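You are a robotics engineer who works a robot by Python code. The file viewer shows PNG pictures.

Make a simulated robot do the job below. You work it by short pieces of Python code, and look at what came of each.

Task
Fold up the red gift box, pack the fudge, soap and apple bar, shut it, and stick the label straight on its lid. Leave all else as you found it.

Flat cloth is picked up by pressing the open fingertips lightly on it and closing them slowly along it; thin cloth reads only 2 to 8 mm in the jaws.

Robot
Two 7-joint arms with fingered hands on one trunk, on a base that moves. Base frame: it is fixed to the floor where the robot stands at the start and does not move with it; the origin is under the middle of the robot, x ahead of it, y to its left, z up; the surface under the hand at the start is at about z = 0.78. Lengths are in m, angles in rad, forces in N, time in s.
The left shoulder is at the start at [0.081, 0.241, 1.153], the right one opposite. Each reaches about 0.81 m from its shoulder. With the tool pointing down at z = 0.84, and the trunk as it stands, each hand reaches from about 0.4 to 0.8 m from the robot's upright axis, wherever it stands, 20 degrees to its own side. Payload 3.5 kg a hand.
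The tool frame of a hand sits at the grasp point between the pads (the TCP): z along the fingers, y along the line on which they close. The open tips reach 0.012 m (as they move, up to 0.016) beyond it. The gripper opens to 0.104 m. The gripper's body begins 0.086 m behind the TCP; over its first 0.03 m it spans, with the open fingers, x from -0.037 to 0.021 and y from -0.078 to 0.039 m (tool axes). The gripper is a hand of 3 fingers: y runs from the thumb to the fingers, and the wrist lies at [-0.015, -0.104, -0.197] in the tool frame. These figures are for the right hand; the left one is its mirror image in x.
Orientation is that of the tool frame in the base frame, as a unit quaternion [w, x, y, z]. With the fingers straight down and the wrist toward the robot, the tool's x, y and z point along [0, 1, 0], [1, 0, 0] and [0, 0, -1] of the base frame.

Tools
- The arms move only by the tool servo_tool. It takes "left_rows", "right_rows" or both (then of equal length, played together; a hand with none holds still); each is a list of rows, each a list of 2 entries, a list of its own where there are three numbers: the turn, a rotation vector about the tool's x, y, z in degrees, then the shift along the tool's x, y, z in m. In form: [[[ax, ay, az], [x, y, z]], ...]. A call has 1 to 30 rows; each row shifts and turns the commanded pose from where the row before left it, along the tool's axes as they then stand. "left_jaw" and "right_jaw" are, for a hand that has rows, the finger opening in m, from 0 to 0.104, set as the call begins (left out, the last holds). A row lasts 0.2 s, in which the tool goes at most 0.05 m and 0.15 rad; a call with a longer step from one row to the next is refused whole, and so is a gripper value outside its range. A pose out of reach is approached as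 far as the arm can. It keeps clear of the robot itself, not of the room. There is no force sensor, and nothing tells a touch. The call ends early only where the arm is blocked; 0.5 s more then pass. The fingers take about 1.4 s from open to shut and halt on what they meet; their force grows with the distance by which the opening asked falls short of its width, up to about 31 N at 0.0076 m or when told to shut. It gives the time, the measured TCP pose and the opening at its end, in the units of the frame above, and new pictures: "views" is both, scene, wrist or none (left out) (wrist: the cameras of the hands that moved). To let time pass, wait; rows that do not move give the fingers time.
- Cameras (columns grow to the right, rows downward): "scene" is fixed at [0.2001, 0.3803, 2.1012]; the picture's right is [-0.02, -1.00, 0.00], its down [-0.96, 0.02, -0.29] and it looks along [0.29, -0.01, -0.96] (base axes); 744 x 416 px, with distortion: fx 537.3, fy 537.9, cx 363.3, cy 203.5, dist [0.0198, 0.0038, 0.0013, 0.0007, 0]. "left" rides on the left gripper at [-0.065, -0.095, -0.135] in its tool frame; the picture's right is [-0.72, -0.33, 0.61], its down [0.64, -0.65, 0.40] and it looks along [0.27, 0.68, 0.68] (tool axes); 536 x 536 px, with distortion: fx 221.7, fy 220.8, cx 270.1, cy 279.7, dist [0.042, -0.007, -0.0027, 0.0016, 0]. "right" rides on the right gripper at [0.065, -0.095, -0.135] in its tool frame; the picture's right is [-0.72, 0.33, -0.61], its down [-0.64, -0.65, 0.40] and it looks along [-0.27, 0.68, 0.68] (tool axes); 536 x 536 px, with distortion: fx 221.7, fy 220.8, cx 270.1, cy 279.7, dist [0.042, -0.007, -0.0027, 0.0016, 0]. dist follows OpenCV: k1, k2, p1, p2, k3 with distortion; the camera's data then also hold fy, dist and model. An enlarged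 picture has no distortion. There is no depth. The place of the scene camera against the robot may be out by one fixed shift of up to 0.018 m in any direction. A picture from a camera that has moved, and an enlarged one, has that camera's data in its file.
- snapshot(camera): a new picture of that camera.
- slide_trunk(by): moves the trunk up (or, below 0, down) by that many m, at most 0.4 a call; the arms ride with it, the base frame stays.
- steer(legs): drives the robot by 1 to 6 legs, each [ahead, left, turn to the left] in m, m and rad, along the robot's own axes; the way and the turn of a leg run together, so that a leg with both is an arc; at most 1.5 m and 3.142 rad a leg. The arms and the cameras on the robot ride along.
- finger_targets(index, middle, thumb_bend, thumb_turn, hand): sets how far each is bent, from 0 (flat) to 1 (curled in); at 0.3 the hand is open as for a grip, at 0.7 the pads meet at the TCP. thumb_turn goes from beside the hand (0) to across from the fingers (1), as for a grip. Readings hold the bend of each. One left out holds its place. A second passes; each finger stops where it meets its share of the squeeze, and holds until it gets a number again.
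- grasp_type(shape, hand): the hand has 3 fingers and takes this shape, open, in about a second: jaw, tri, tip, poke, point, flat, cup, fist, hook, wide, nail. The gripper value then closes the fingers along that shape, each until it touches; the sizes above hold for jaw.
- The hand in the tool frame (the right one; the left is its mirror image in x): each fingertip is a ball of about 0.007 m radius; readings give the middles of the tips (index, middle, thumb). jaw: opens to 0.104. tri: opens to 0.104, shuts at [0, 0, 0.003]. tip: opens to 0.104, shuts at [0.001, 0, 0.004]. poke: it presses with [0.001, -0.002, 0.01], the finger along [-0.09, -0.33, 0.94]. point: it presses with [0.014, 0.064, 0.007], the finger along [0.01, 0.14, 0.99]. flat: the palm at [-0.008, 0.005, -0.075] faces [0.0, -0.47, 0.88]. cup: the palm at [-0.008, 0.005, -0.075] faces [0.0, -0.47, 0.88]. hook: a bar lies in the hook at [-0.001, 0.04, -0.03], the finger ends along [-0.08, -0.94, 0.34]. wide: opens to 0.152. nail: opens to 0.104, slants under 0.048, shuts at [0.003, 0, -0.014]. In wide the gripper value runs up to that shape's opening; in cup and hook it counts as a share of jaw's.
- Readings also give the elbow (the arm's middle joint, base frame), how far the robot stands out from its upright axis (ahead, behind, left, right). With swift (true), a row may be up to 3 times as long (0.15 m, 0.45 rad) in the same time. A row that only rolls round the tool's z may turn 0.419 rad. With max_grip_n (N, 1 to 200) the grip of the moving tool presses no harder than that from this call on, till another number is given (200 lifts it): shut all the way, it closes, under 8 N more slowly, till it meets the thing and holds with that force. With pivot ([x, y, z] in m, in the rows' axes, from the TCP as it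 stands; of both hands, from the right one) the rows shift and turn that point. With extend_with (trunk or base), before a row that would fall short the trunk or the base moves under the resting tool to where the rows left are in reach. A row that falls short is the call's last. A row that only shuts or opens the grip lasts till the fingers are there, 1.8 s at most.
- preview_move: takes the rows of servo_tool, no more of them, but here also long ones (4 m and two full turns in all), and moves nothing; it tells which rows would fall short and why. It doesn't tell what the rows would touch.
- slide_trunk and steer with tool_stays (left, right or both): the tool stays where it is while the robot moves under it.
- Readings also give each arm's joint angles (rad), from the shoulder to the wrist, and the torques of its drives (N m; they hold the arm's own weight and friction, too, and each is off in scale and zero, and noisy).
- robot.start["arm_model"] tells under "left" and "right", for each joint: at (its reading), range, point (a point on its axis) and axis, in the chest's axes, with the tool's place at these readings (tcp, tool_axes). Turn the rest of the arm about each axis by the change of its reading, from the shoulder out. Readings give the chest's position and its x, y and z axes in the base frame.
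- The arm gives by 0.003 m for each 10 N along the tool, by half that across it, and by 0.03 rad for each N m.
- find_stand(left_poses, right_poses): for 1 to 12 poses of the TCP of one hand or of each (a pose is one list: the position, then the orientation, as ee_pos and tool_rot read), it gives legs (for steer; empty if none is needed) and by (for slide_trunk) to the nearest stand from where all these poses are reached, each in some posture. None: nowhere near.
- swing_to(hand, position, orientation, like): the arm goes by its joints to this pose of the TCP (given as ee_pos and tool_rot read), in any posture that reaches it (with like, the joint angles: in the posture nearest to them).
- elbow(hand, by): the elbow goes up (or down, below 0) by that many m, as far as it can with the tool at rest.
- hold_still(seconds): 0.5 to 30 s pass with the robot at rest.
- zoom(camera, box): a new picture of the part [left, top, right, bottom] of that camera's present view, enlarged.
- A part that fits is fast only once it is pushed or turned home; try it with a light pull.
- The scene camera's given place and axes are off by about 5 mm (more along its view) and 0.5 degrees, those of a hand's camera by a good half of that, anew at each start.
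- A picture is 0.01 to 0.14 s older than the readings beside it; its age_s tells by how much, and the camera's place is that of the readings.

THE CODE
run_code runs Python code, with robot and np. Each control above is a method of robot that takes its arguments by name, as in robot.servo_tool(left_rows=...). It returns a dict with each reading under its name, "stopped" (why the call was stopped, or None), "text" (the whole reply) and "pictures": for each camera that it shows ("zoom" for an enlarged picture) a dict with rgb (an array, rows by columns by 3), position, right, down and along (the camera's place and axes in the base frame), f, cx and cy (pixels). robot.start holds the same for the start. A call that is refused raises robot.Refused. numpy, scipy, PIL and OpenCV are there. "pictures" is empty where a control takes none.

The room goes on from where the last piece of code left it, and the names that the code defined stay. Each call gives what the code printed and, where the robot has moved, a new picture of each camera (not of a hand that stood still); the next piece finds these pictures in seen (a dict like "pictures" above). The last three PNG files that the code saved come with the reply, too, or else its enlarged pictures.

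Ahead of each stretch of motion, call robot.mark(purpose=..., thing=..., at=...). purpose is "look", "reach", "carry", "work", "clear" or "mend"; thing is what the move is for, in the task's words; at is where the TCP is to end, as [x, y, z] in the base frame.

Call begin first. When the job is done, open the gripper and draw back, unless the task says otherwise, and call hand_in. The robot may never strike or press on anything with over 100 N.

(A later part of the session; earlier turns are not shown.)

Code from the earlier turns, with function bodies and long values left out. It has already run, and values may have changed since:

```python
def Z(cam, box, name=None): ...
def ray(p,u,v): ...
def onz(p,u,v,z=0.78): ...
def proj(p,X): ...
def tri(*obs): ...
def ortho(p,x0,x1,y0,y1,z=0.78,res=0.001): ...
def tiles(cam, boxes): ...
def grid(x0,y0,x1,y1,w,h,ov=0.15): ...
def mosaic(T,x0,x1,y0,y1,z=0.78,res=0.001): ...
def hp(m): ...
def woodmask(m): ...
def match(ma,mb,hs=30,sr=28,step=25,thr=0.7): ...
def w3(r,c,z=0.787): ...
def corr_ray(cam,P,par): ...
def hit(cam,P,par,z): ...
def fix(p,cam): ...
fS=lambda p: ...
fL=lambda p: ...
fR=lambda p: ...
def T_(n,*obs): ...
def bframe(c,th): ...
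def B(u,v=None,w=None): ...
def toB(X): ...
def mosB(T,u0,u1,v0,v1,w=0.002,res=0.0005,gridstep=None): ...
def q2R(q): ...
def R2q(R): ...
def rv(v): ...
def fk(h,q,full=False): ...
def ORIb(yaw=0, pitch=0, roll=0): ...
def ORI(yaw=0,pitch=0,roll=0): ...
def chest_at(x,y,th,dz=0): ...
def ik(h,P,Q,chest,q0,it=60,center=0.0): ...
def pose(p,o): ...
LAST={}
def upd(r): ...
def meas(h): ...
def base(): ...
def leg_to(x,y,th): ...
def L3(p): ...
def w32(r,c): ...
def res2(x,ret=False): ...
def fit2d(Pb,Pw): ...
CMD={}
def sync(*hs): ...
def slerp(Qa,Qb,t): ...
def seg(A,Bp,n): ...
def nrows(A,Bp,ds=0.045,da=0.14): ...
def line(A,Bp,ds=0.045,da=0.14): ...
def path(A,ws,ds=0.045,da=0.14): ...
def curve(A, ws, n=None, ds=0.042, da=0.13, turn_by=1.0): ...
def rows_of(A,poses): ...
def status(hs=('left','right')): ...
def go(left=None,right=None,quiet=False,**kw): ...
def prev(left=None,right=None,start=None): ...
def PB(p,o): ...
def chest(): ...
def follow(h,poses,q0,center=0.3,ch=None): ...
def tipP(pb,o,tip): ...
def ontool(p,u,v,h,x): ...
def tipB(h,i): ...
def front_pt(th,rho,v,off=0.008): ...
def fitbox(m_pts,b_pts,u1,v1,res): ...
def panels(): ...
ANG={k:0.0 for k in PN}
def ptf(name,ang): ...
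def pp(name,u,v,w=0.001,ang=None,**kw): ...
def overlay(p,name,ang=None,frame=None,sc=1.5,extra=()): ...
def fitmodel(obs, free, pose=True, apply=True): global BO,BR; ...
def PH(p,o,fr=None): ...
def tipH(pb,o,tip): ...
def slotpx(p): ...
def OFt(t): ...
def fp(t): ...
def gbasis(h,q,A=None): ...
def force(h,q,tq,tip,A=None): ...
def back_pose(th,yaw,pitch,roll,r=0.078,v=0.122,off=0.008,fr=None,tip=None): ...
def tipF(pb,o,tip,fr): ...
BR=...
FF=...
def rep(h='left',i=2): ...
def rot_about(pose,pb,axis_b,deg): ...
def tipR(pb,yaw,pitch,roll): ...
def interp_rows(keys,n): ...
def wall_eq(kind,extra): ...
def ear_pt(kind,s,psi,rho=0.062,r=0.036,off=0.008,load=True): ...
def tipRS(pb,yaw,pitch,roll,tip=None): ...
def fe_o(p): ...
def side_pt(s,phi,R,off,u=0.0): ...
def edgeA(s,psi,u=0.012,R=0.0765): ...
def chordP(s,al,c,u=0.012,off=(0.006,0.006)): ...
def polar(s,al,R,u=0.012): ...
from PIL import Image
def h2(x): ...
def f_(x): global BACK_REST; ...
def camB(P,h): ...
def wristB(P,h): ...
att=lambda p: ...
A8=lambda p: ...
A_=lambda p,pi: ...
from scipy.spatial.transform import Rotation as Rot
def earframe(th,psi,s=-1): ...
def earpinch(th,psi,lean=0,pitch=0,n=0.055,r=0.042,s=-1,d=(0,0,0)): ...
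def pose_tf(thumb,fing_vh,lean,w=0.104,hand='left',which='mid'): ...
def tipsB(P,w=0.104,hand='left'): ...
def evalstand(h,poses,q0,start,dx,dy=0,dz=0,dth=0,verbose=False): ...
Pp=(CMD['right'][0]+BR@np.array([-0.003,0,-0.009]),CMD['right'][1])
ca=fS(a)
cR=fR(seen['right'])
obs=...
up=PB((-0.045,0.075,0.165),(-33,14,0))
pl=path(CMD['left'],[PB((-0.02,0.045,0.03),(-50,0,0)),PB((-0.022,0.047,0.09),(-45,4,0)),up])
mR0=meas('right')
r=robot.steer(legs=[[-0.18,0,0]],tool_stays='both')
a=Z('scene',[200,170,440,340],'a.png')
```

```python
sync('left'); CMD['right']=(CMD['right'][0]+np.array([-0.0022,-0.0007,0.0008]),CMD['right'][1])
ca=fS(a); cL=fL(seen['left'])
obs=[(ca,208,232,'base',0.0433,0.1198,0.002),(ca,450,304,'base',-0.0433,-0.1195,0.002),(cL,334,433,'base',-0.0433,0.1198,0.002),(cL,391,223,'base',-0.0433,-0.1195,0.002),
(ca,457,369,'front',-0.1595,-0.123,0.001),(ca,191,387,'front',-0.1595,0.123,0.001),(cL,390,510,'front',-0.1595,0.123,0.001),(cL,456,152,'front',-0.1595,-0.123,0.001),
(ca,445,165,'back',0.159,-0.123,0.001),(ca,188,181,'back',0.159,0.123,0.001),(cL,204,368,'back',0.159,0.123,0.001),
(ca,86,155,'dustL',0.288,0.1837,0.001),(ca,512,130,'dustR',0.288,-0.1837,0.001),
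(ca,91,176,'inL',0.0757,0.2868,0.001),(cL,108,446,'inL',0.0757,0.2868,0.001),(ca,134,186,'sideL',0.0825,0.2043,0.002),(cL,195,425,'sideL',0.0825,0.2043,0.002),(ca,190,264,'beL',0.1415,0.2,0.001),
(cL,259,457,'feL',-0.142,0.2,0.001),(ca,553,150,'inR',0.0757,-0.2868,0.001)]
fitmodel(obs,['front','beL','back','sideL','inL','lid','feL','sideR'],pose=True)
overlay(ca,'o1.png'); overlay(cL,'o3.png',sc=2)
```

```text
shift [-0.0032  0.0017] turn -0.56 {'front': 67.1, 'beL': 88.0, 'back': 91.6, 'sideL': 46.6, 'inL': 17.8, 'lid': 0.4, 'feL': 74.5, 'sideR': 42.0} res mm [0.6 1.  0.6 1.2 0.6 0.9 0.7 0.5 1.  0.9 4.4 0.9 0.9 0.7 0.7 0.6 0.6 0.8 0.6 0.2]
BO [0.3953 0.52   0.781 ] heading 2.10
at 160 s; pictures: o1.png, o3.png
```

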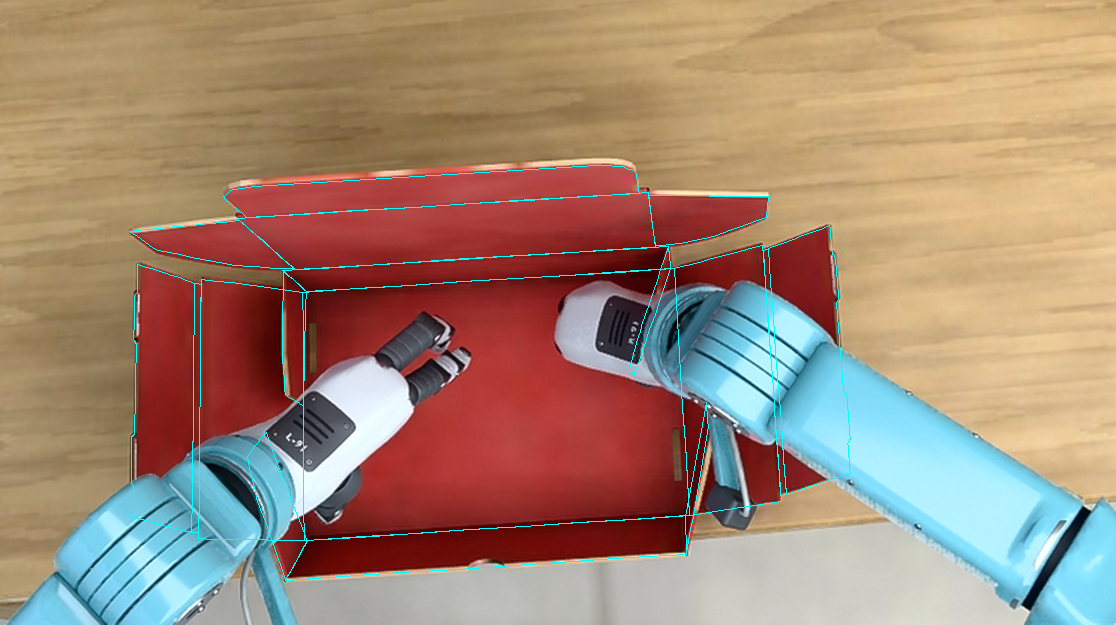

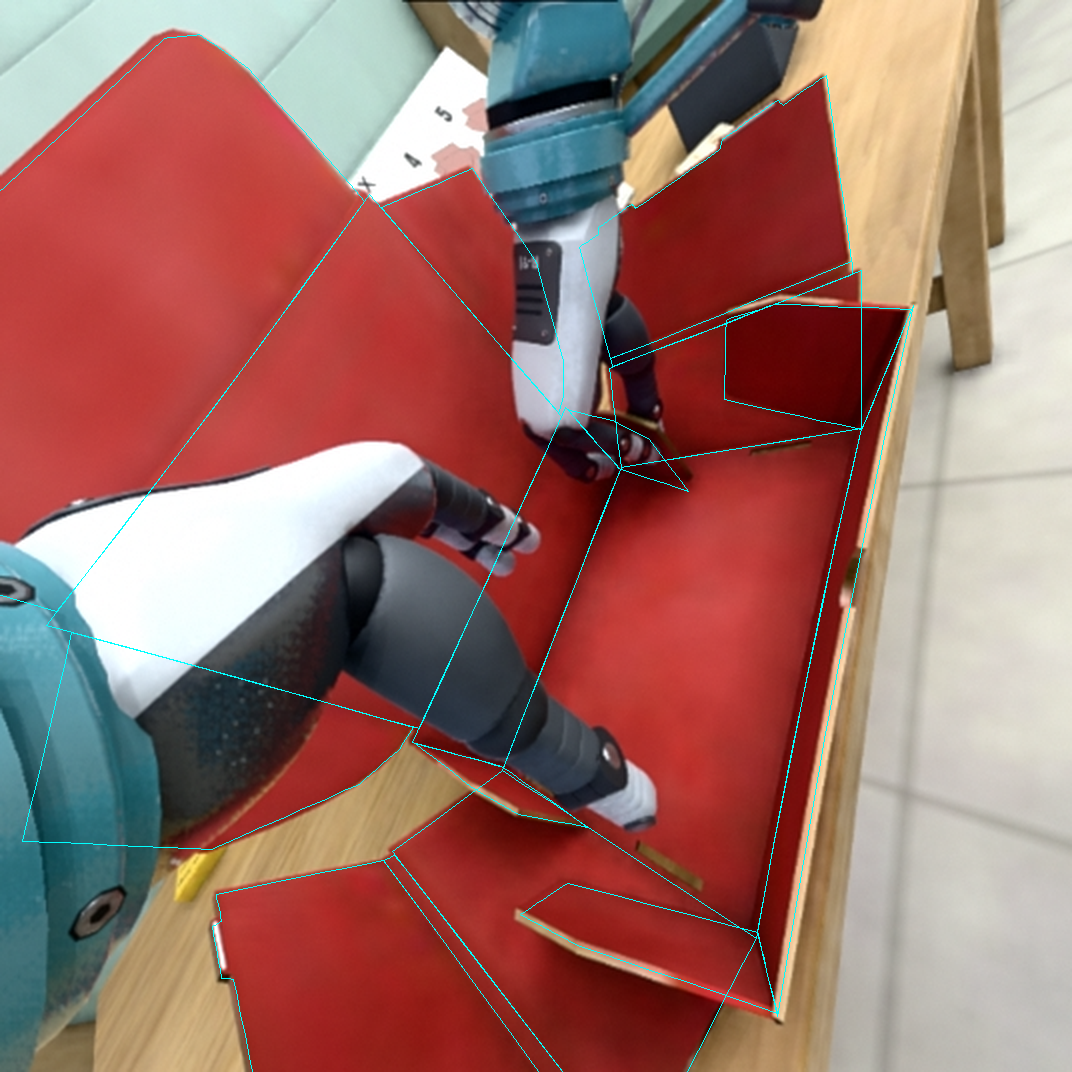

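```python
print(LAST['left_fingertips'],LAST['left_bend'])
def pose_tf2(thumb,fing_vh,lean,hand='left',tips=None):
    tp=np.array(LAST[hand+'_fingertips'] if tips is None else tips); tT=tp[2]; tF=(tp[0]+tp[1])/2
    L=np.linalg.norm(tF-tT); t=np.array(thumb,float)
    dv,dh=fing_vh[0]-t[1],fing_vh[1]-t[2]
    y=np.array([np.sqrt(L*L-dv*dv-dh*dh),dv,dh])/L
    z=np.array([0,0,-1.]); z=z-y*(z@y); z/=np.linalg.norm(z)
    Q=np.c_[np.cross(y,z),y,z]@Rot.from_rotvec([0,-np.radians(lean)*(1 if hand=='left' else -1),0]).as_matrix()
    y0=(tF-tT)/L; z0=np.array([0,0,1.]); z0=z0-y0*(z0@y0); z0/=np.linalg.norm(z0)
    Q=Q@np.c_[np.cross(y0,z0),y0,z0].T
    return (B(t-Q@tT),BR@Q)
def tips_at(P,hand='left',tips=None):
    tp=np.array(LAST[hand+'_fingertips'] if tips is None else tips)
    return np.round([toB(P[0]+P[1]@t) for t in tp],4)
Kin=[pose_tf2((-0.100,0.140,0.128),(0.095,0.158),6),
     pose_tf2((-0.122,0.215,0.118),(0.188,0.164),14),
     pose_tf2((-0.122,0.248,0.095),(0.234,0.150),18),
     pose_tf2((-0.120,0.236,0.056),(0.220,0.110),18)]
Kp=[pose_tf2((-0.120,0.205,0.055),(0.192,0.116),17),
    pose_tf2((-0.120,0.176,0.054),(0.165,0.121),15),
    pose_tf2((-0.120,0.148,0.053),(0.138,0.123),13),
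    pose_tf2((-0.119,0.126,0.051),(0.118,0.122),11),
    pose_tf2((-0.117,0.110,0.049),(0.104,0.119),10)]
pin=curve(CMD['left'],Kin)
for P in pin+Kp: print(tips_at(P).tolist(),np.round(wristB(P,'left'),3))
print(robot.preview_move(left_rows=rows_of(CMD['left'],pin+Kp))['text'])
```

```text
[[-0.0063, 0.0587, 0.0028], [0.0113, 0.0594, 0.0042], [-0.0005, -0.0586, 0.0028]] [0.3, 0.3, 0.33, 0.97]
[[0.0083, 0.0341, 0.1377], [0.0193, 0.0479, 0.1359], [-0.0827, 0.1054, 0.1167]] [-0.136  0.169  0.305]
[[0.0038, 0.0653, 0.1546], [0.0134, 0.08, 0.1522], [-0.0933, 0.1255, 0.127]] [-0.158  0.195  0.309]
[[-0.0032, 0.1008, 0.161], [0.0052, 0.116, 0.1578], [-0.1039, 0.1506, 0.1265]] [-0.18   0.226  0.302]
[[-0.0149, 0.1438, 0.1644], [-0.0071, 0.1592, 0.1604], [-0.1161, 0.1857, 0.1221]] [-0.204  0.27   0.288]
[[-0.0211, 0.188, 0.1663], [-0.0139, 0.2034, 0.1615], [-0.1222, 0.2208, 0.1165]] [-0.222  0.313  0.271]
[[-0.0221, 0.2262, 0.1515], [-0.0157, 0.2417, 0.146], [-0.122, 0.248, 0.0938]] [-0.237  0.342  0.236]
[[-0.0199, 0.2123, 0.1127], [-0.0134, 0.2277, 0.1073], [-0.12, 0.236, 0.056]] [-0.232  0.332  0.199]
[[-0.0234, 0.1841, 0.1185], [-0.017, 0.1999, 0.1135], [-0.12, 0.205, 0.055]] [-0.245  0.296  0.19 ]
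[[-0.027, 0.157, 0.1231], [-0.0208, 0.173, 0.1189], [-0.12, 0.176, 0.054]] [-0.257  0.26   0.183]
[[-0.0288, 0.1299, 0.1248], [-0.023, 0.1461, 0.1212], [-0.12, 0.148, 0.053]] [-0.263  0.225  0.179]
[[-0.0281, 0.1097, 0.1235], [-0.0229, 0.1263, 0.1205], [-0.119, 0.126, 0.051]] [-0.267  0.193  0.177]
[[-0.0249, 0.0956, 0.1204], [-0.0203, 0.1124, 0.1176], [-0.117, 0.11, 0.049]] [-0.266  0.171  0.177]
every row is in reach
left fingertips at the last pose, as now bent (base frame): [[0.366, 0.616, 0.9], [0.37, 0.632, 0.897], [0.274, 0.627, 0.829]]
at 160 s; pictures: scene
```

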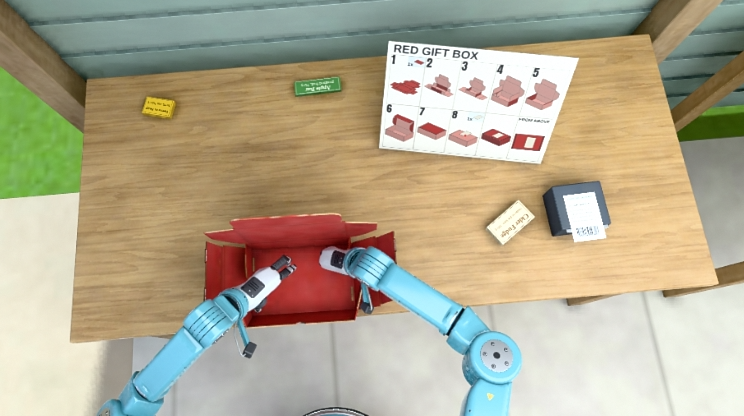

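```python
Kp=[pose_tf2((-0.121,0.205,0.055),(0.192,0.116),17),
    pose_tf2((-0.121,0.176,0.054),(0.165,0.121),15),
    pose_tf2((-0.121,0.148,0.053),(0.138,0.123),13)]
robot.mark(purpose='reach',thing='red gift box, left side flap',at=list(pin[-1][0]))
r=go(left=pin,quiet=True)
robot.mark(purpose='work',thing='red gift box, left side wall',at=list(Kp[-1][0]))
r=go(left=Kp)
print([np.round(tipB('left',i),4) for i in range(3)],FF('left'),FF('right'))
a=Z('scene',[190,180,430,350],'a.png')
```

```text
left B [-0.0775  0.1434  0.0892] err [-0.0013  0.0004 -0.0013] rot 0.2 grip 0.099 jaw q [0.063, 0.408, -0.279, 2.239, 0.131, -0.691, 0.419] tq [4.86, 2.39, 1.51, 4.71, 0.06, 0.89, 0.04]
[array([-0.0312,  0.1306,  0.123 ]), array([-0.0254,  0.1467,  0.12  ]), array([-0.1222,  0.1483,  0.0516])] [ 0.6 -1.  -0. ] [-0.7  0.6 -3.7]
at 163 s; pictures: scene, left, a.png
```

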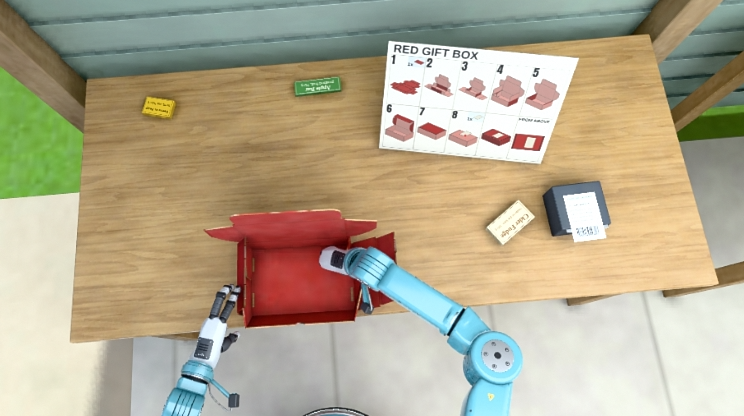

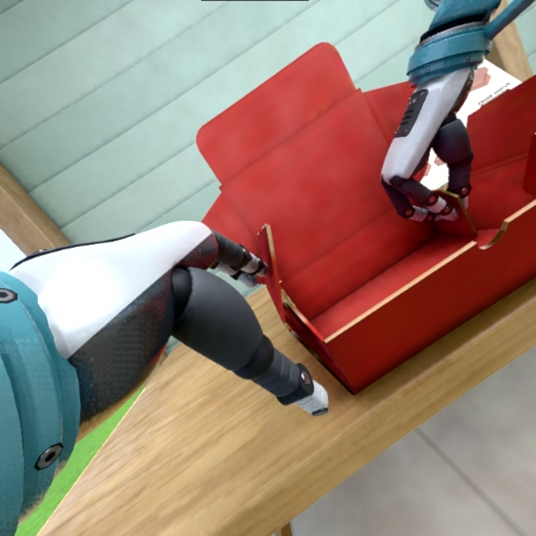

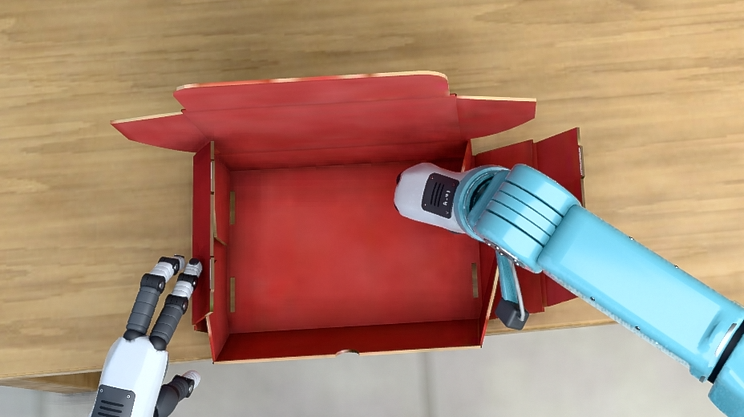

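```python
ca=fS(a); cL=fL(seen['left'])
ANG.update(sideL=73,stripL=16,inL=24,feL=85)
obs=[(ca,232,208,'base',0.0433,0.1198,0.002),(ca,474,280,'base',-0.0433,-0.1195,0.002),(ca,232,294,'base',-0.0433,0.1198,0.002),(cL,354,394,'base',-0.0825,0.1245,0.0),
(ca,481,345,'front',-0.1595,-0.123,0.001),(ca,214,363,'front',-0.1595,0.123,0.001),(cL,325,342,'front',-0.1595,0.123,0.001),
(ca,469,140,'back',0.159,-0.123,0.001),
(ca,110,123,'dustL',0.288,0.1837,0.001),(ca,535,100,'dustR',0.288,-0.1837,0.001),
(ca,212,141,'inL',0.0757,0.2868,0.001),(ca,208,317,'inL',-0.0757,0.2868,0.001),(cL,268,225,'inL',-0.0757,0.2868,0.001),(ca,195,330,'sideL',-0.0825,0.2043,0.001),(cL,284,321,'sideL',-0.0825,0.2043,0.001)]
fitmodel(obs,['front','back','sideL','inL','lid'],pose=True)
overlay(ca,'o1.png'); overlay(cL,'o3.png',sc=2)
status()
```

```text
shift [-0.0002  0.001 ] turn -0.17 {'front': 67.0, 'back': 91.4, 'sideL': 80.8, 'inL': 16.0, 'lid': -2.1} res mm [1.1 0.3 1.1 2.3 0.8 1.1 0.1 0.1 0.6 0.7 1.3 4.8 1.  0.4 8.4]
BO [0.3951 0.5211 0.781 ] heading 1.94
left B [-0.0777  0.1421  0.0892] err [-0.0013  0.0004 -0.0013] rot 0.2 grip 0.099 jaw q [0.063, 0.408, -0.279, 2.239, 0.131, -0.691, 0.419] tq [4.86, 2.39, 1.51, 4.71, 0.06, 0.89, 0.04]
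right B [ 0.0312 -0.1034  0.0435] err [0.0015 0.0029 0.0048] rot 1.1 grip 0.0001 jaw q [1.445, 0.499, -1.503, 1.377, 1.292, -0.888, -0.361] tq [12.45, 0.4, 4.58, 1.77, 0.24, 0.08, 0.09]
at 163 s; pictures: o1.png, o3.png
```

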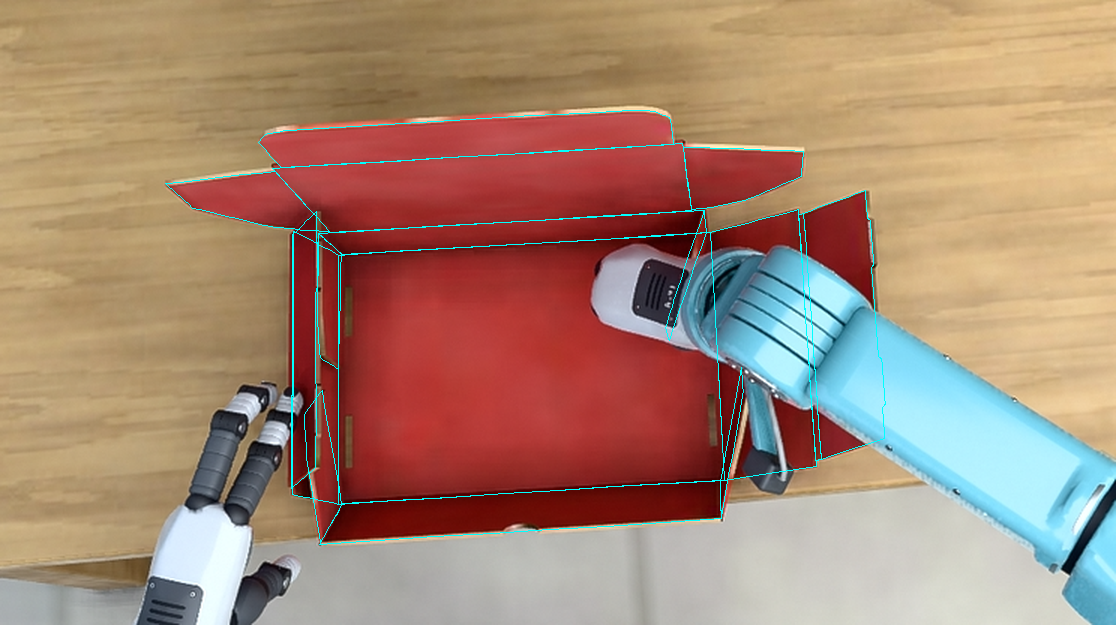

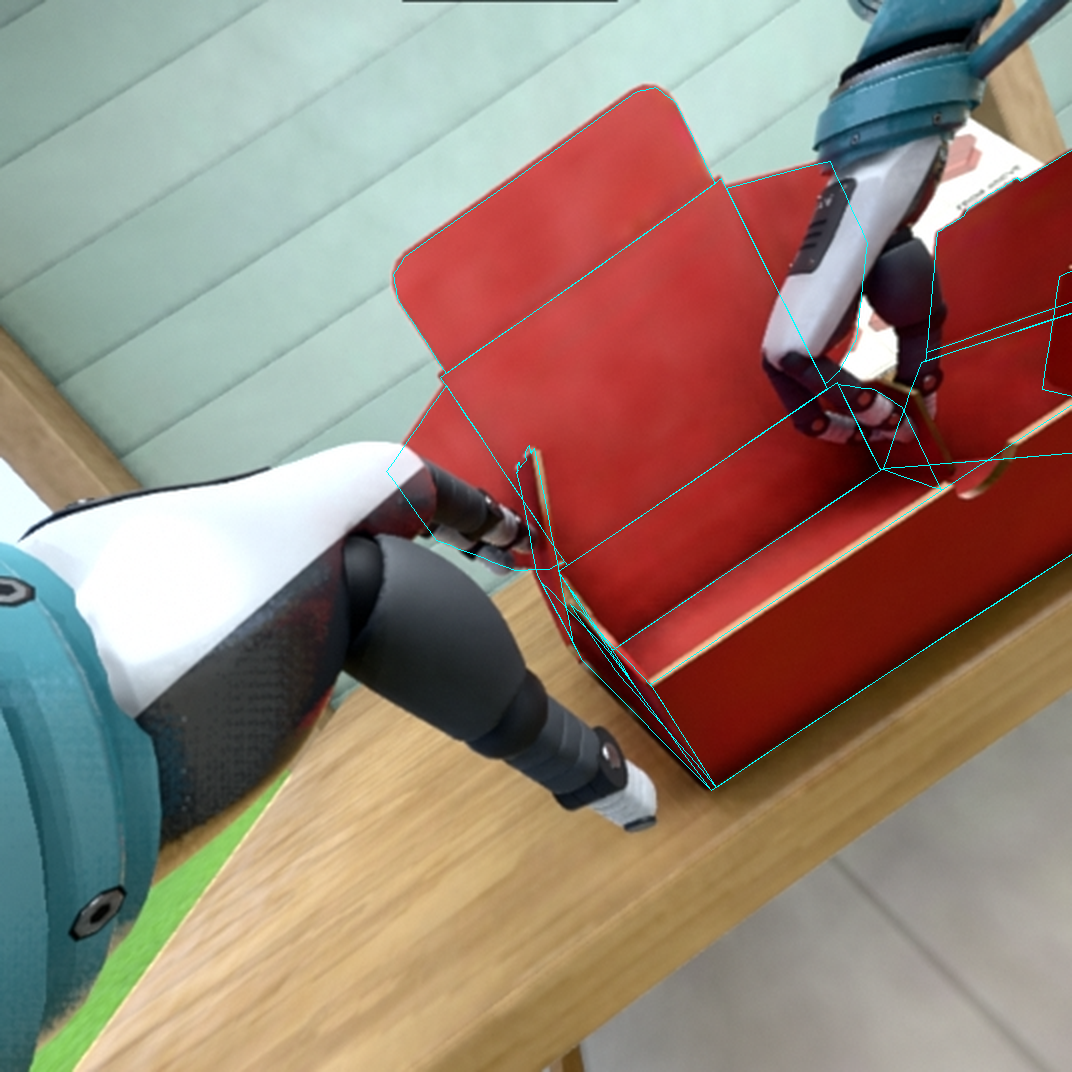

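```python
Kp=[pose_tf2((-0.120,0.127,0.051),(0.118,0.122),11),
    pose_tf2((-0.118,0.110,0.049),(0.106,0.120),10)]
Pp=(CMD['right'][0]+BR@np.array([-0.002,0,-0.003]),CMD['right'][1])
robot.mark(purpose='work',thing='red gift box, left side wall',at=list(Kp[-1][0]))
r=go(left=Kp,right=[Pp,Pp])
print([np.round(tipB('left',i),4) for i in range(3)],FF('left'),FF('right'))
a=Z('scene',[190,180,430,350],'a.png')
```

```text
left B [-0.0745  0.1072  0.0869] err [-0.001  -0.0004 -0.0002] rot 0.3 grip 0.099 jaw q [0.056, 0.199, -0.36, 2.225, -0.155, -0.756, 0.421] tq [4.58, 0.02, 0.19, 4.97, -0.03, 0.72, 0.11]
right B [ 0.0296 -0.104   0.0427] err [0.002  0.0023 0.007 ] rot 1.3 grip 0.0001 jaw q [1.44, 0.503, -1.503, 1.384, 1.283, -0.883, -0.356] tq [11.03, 0.3, 3.39, 2.02, 0.46, -0.45, 0.18]
[array([-0.0273,  0.0974,  0.1236]), array([-0.0234,  0.114 ,  0.1189]), array([-0.1189,  0.1095,  0.0486])] [-0.6 -0.4  0.1] [-2.9 -0.1 -5.3]
at 164 s; pictures: scene, left, a.png
```

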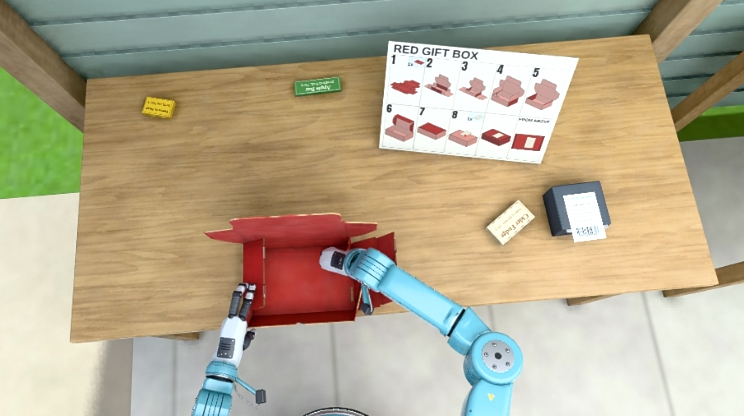

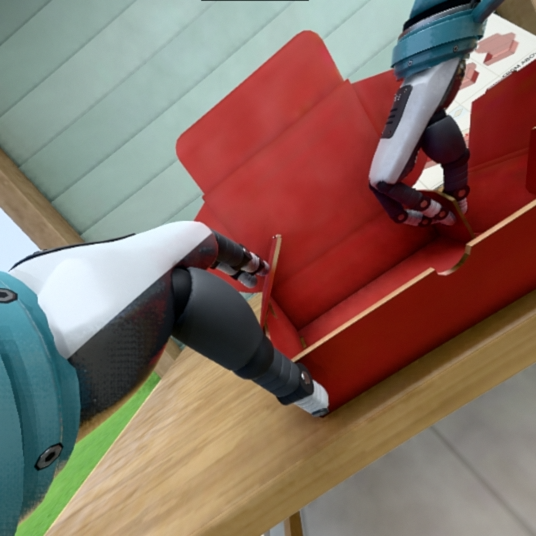

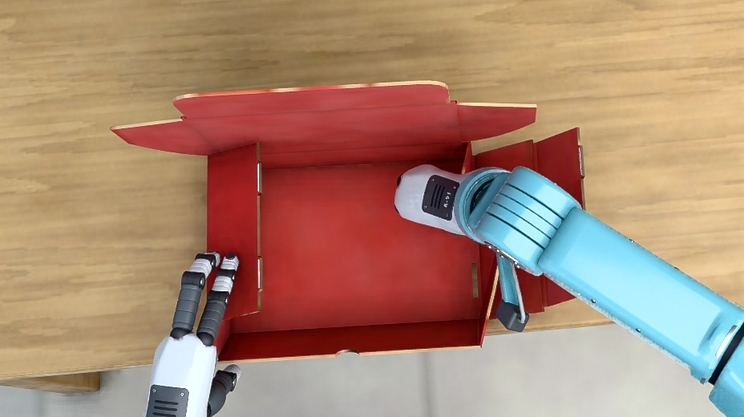

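```python
T72=[[-0.0062,0.0425,0.0045],[0.0104,0.0425,0.004],[0.001,-0.0425,0.0035]]
Pq=pose_tf2((-0.0925,0.108,0.060),(0.089,0.108),6,tips=T72)
print(tips_at(Pq,tips=T72))
robot.mark(purpose='work',thing='red gift box, front wall and left inner wall',at=list(Pq[0]))
r=go(left=seg(CMD['left'],Pq,3),left_jaw=0.072)
print([np.round(tipB('left',i),4) for i in range(3)],FF('left'),FF('right'),LAST['left_fingertips'])
a=Z('scene',[190,180,430,350],'a.png')
```

```text
[[-0.0276  0.0811  0.1085]
 [-0.0223  0.0969  0.1075]
 [-0.0925  0.108   0.06  ]]
left B [-0.0617  0.0982  0.0864] err [-0.0004  0.0001 -0.0009] rot 0.2 grip 0.04 jaw q [0.215, 0.374, -0.421, 2.171, 0.115, -0.789, 0.351] tq [6.08, 1.36, 1.93, 3.99, -0.04, 0.73, 0.05]
[array([-0.0382,  0.0853,  0.099 ]), array([-0.0301,  0.0998,  0.102 ]), array([-0.0744,  0.1001,  0.0774])] [ 1.9 -1.  -1.2] [-1.8  1.3 -5.9] [[-0.0051, 0.0287, 0.0052], [0.011, 0.0333, 0.0033], [-0.0018, -0.0156, 0.0002]]
at 165 s; pictures: scene, left, a.png
```

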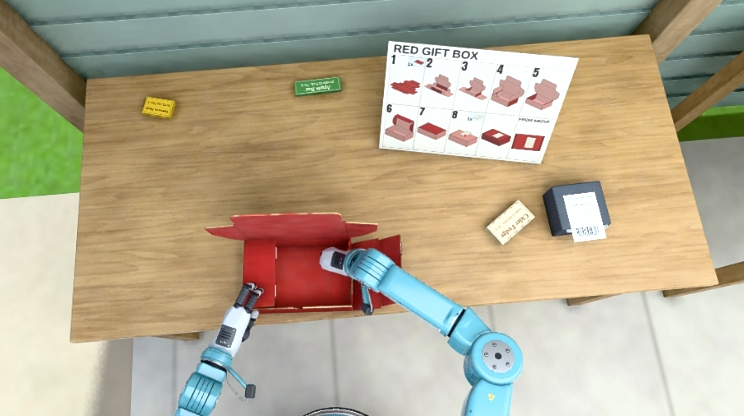

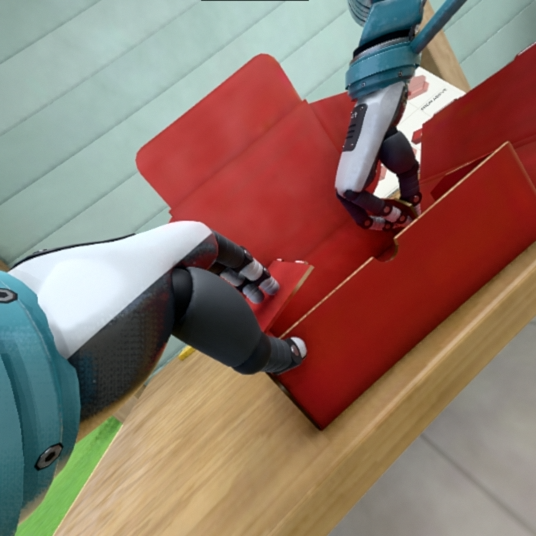

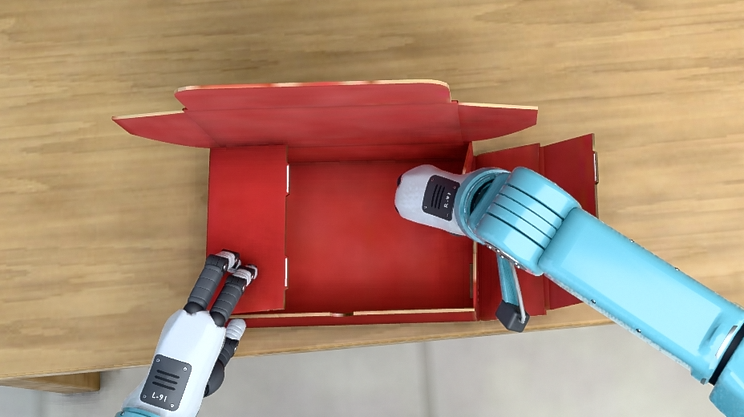

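```python
ca=fS(a); cL=fL(seen['left']); pR=robot.snapshot(camera='right')['pictures']['right']; cR=fR(pR)
ANG.update(sideL=90,stripL=35,inL=40,feL=90,front=91,feR=87,sideR=35,beL=90)
obs=[(ca,474,276,'base',-0.0433,-0.1195,0.002),(cL,321,430,'base',-0.0835,0.1235,0.0),
(ca,475,308,'front',-0.1595,-0.123,0.001),(cL,508,142,'front',-0.1595,-0.123,0.001),(cL,386,250,'front',-0.1595,0,0.001),(ca,341,313,'front',-0.1595,0,0.001),
(ca,470,142,'back',0.159,-0.123,0.001),
(ca,112,118,'dustL',0.288,0.1837,0.001),(ca,537,107,'dustR',0.288,-0.1837,0.001),
(ca,287,145,'inL',0.0757,0.2868,0.001),(ca,285,309,'inL',-0.0757,0.2868,0.001),(cL,314,267,'inL',-0.0757,0.2868,0.001),(ca,210,150,'sideL',0.0825,0.2043,0.0),(ca,594,134,'inR',0.0757,-0.2868,0.001),(ca,542,143,'sideR',0.0825,-0.2043,0.001)]
fitmodel(obs,['front','back','sideL','inL','lid','sideR'],pose=True)
overlay(ca,'o1.png'); overlay(cL,'o3.png',sc=2); overlay(cR,'o2.png',sc=2)
print([np.round(tipB('left',i),4) for i in range(3)],LAST['left_bend'])
```

```text
shift [0.0031 0.0007] turn -1.42 {'front': 92.3, 'back': 93.0, 'sideL': 89.5, 'inL': 42.0, 'lid': -2.7, 'sideR': 33.9} res mm [4.  2.5 0.9 1.3 1.6 1.4 0.5 0.4 0.3 0.5 0.6 0.6 3.5 1.9 1.7]
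BO [0.3982 0.5219 0.781 ] heading 0.52
[array([-0.0434,  0.0836,  0.099 ]), array([-0.0357,  0.0983,  0.102 ]), array([-0.08  ,  0.0975,  0.0774])] [0.53, 0.49, 0.61, 1.0]
at 166 s; pictures: o1.png, o3.png, o2.png
```

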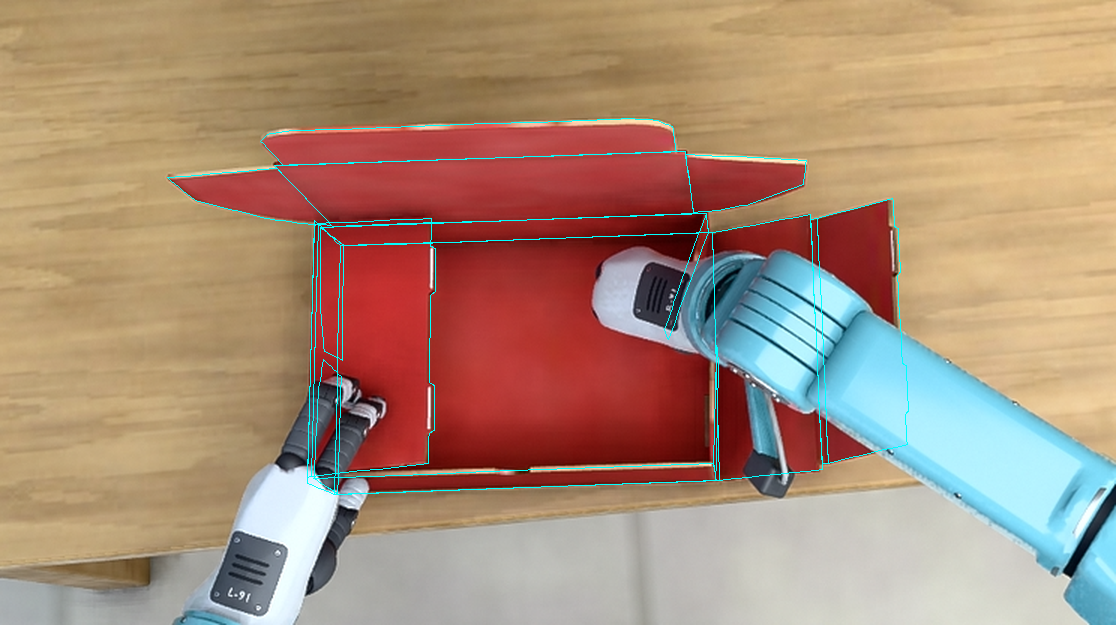

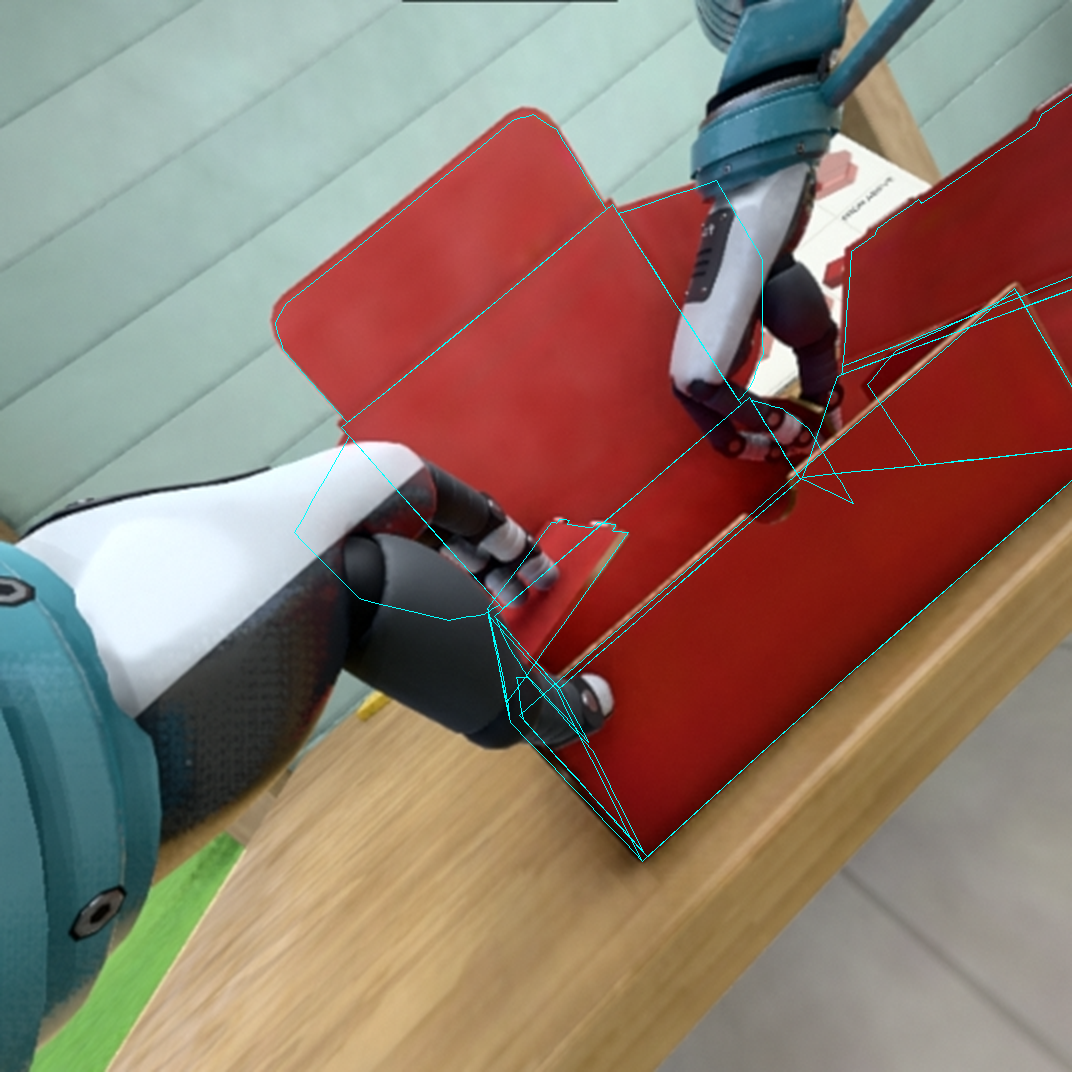

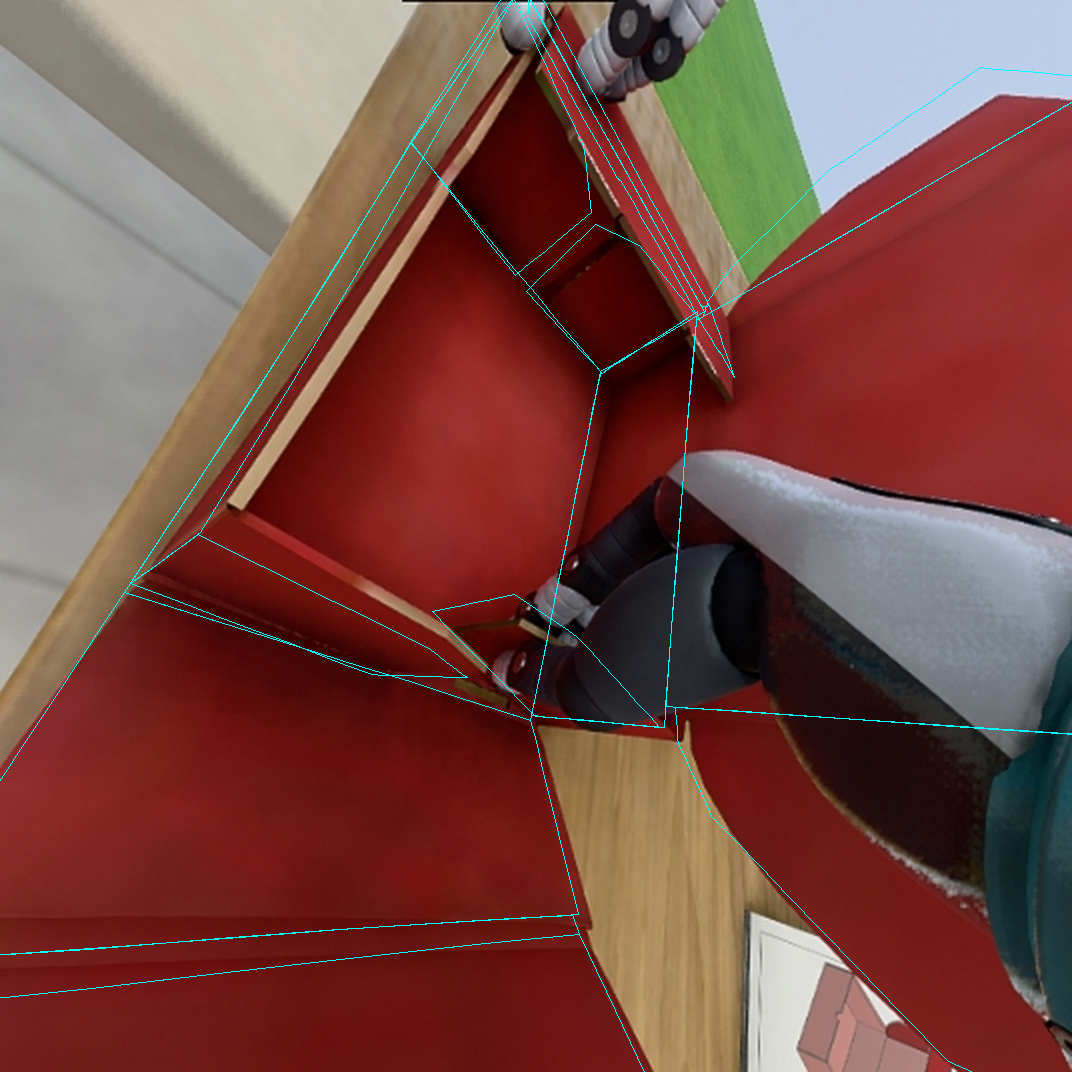

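```python
r=robot.snapshot(camera='scene'); print([k for k in r.keys()])
if 'left_ee_pos' in r: upd(r); status(); print(LAST['left_fingertips'],LAST['left_bend'],FF('left'),FF('right'))
a=Z('scene',[225,225,315,335],'a.png'); e=Z('right',[220,0,400,220],'e.png'); g=Z('left',[220,240,340,380],'g.png')
```

```text
['stopped', 'text', 'taken', 'pictures']
at 166 s; pictures: a.png, e.png, g.png
```

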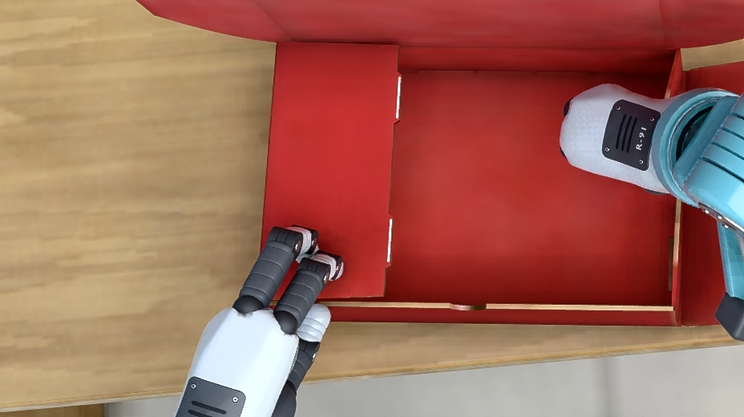

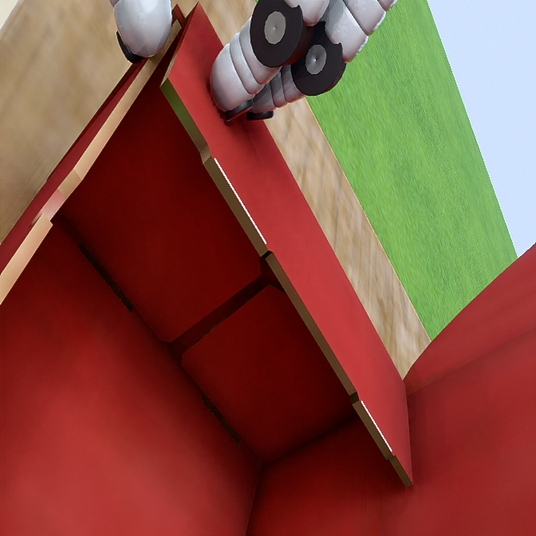

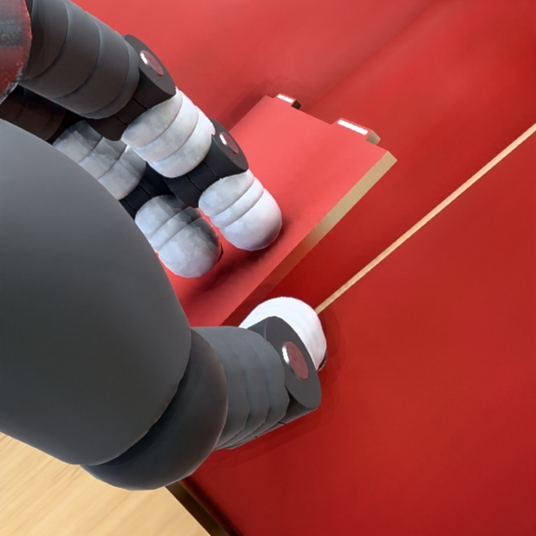

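```python
t=robot.preview_move(left_rows=[[[0,0,0],[0,0,0]]])
print(t['text'], [k for k in t.keys()])
pL=robot.snapshot(camera='left')['pictures']['left']; cL=fL(pL)
Image.fromarray(pL['rgb']).resize((1072,1072),Image.LANCZOS).save('l.png')
a2=Z('scene',[190,180,430,350],'a.png')
pR=robot.snapshot(camera='right')['pictures']['right']; cR=fR(pR)
Image.fromarray(pR['rgb']).resize((1072,1072),Image.LANCZOS).save('r.png')
```

```text
every row is in reach
left fingertips at the last pose, as now bent (base frame): [[0.346, 0.608, 0.877], [0.353, 0.623, 0.878], [0.321, 0.618, 0.862]] ['stopped', 'text', 'every row is in reach', 'left fingertips at the last pose, as now bent (base frame)', 'pictures']
at 166 s; pictures: scene, left, l.png, a.png, r.png
```

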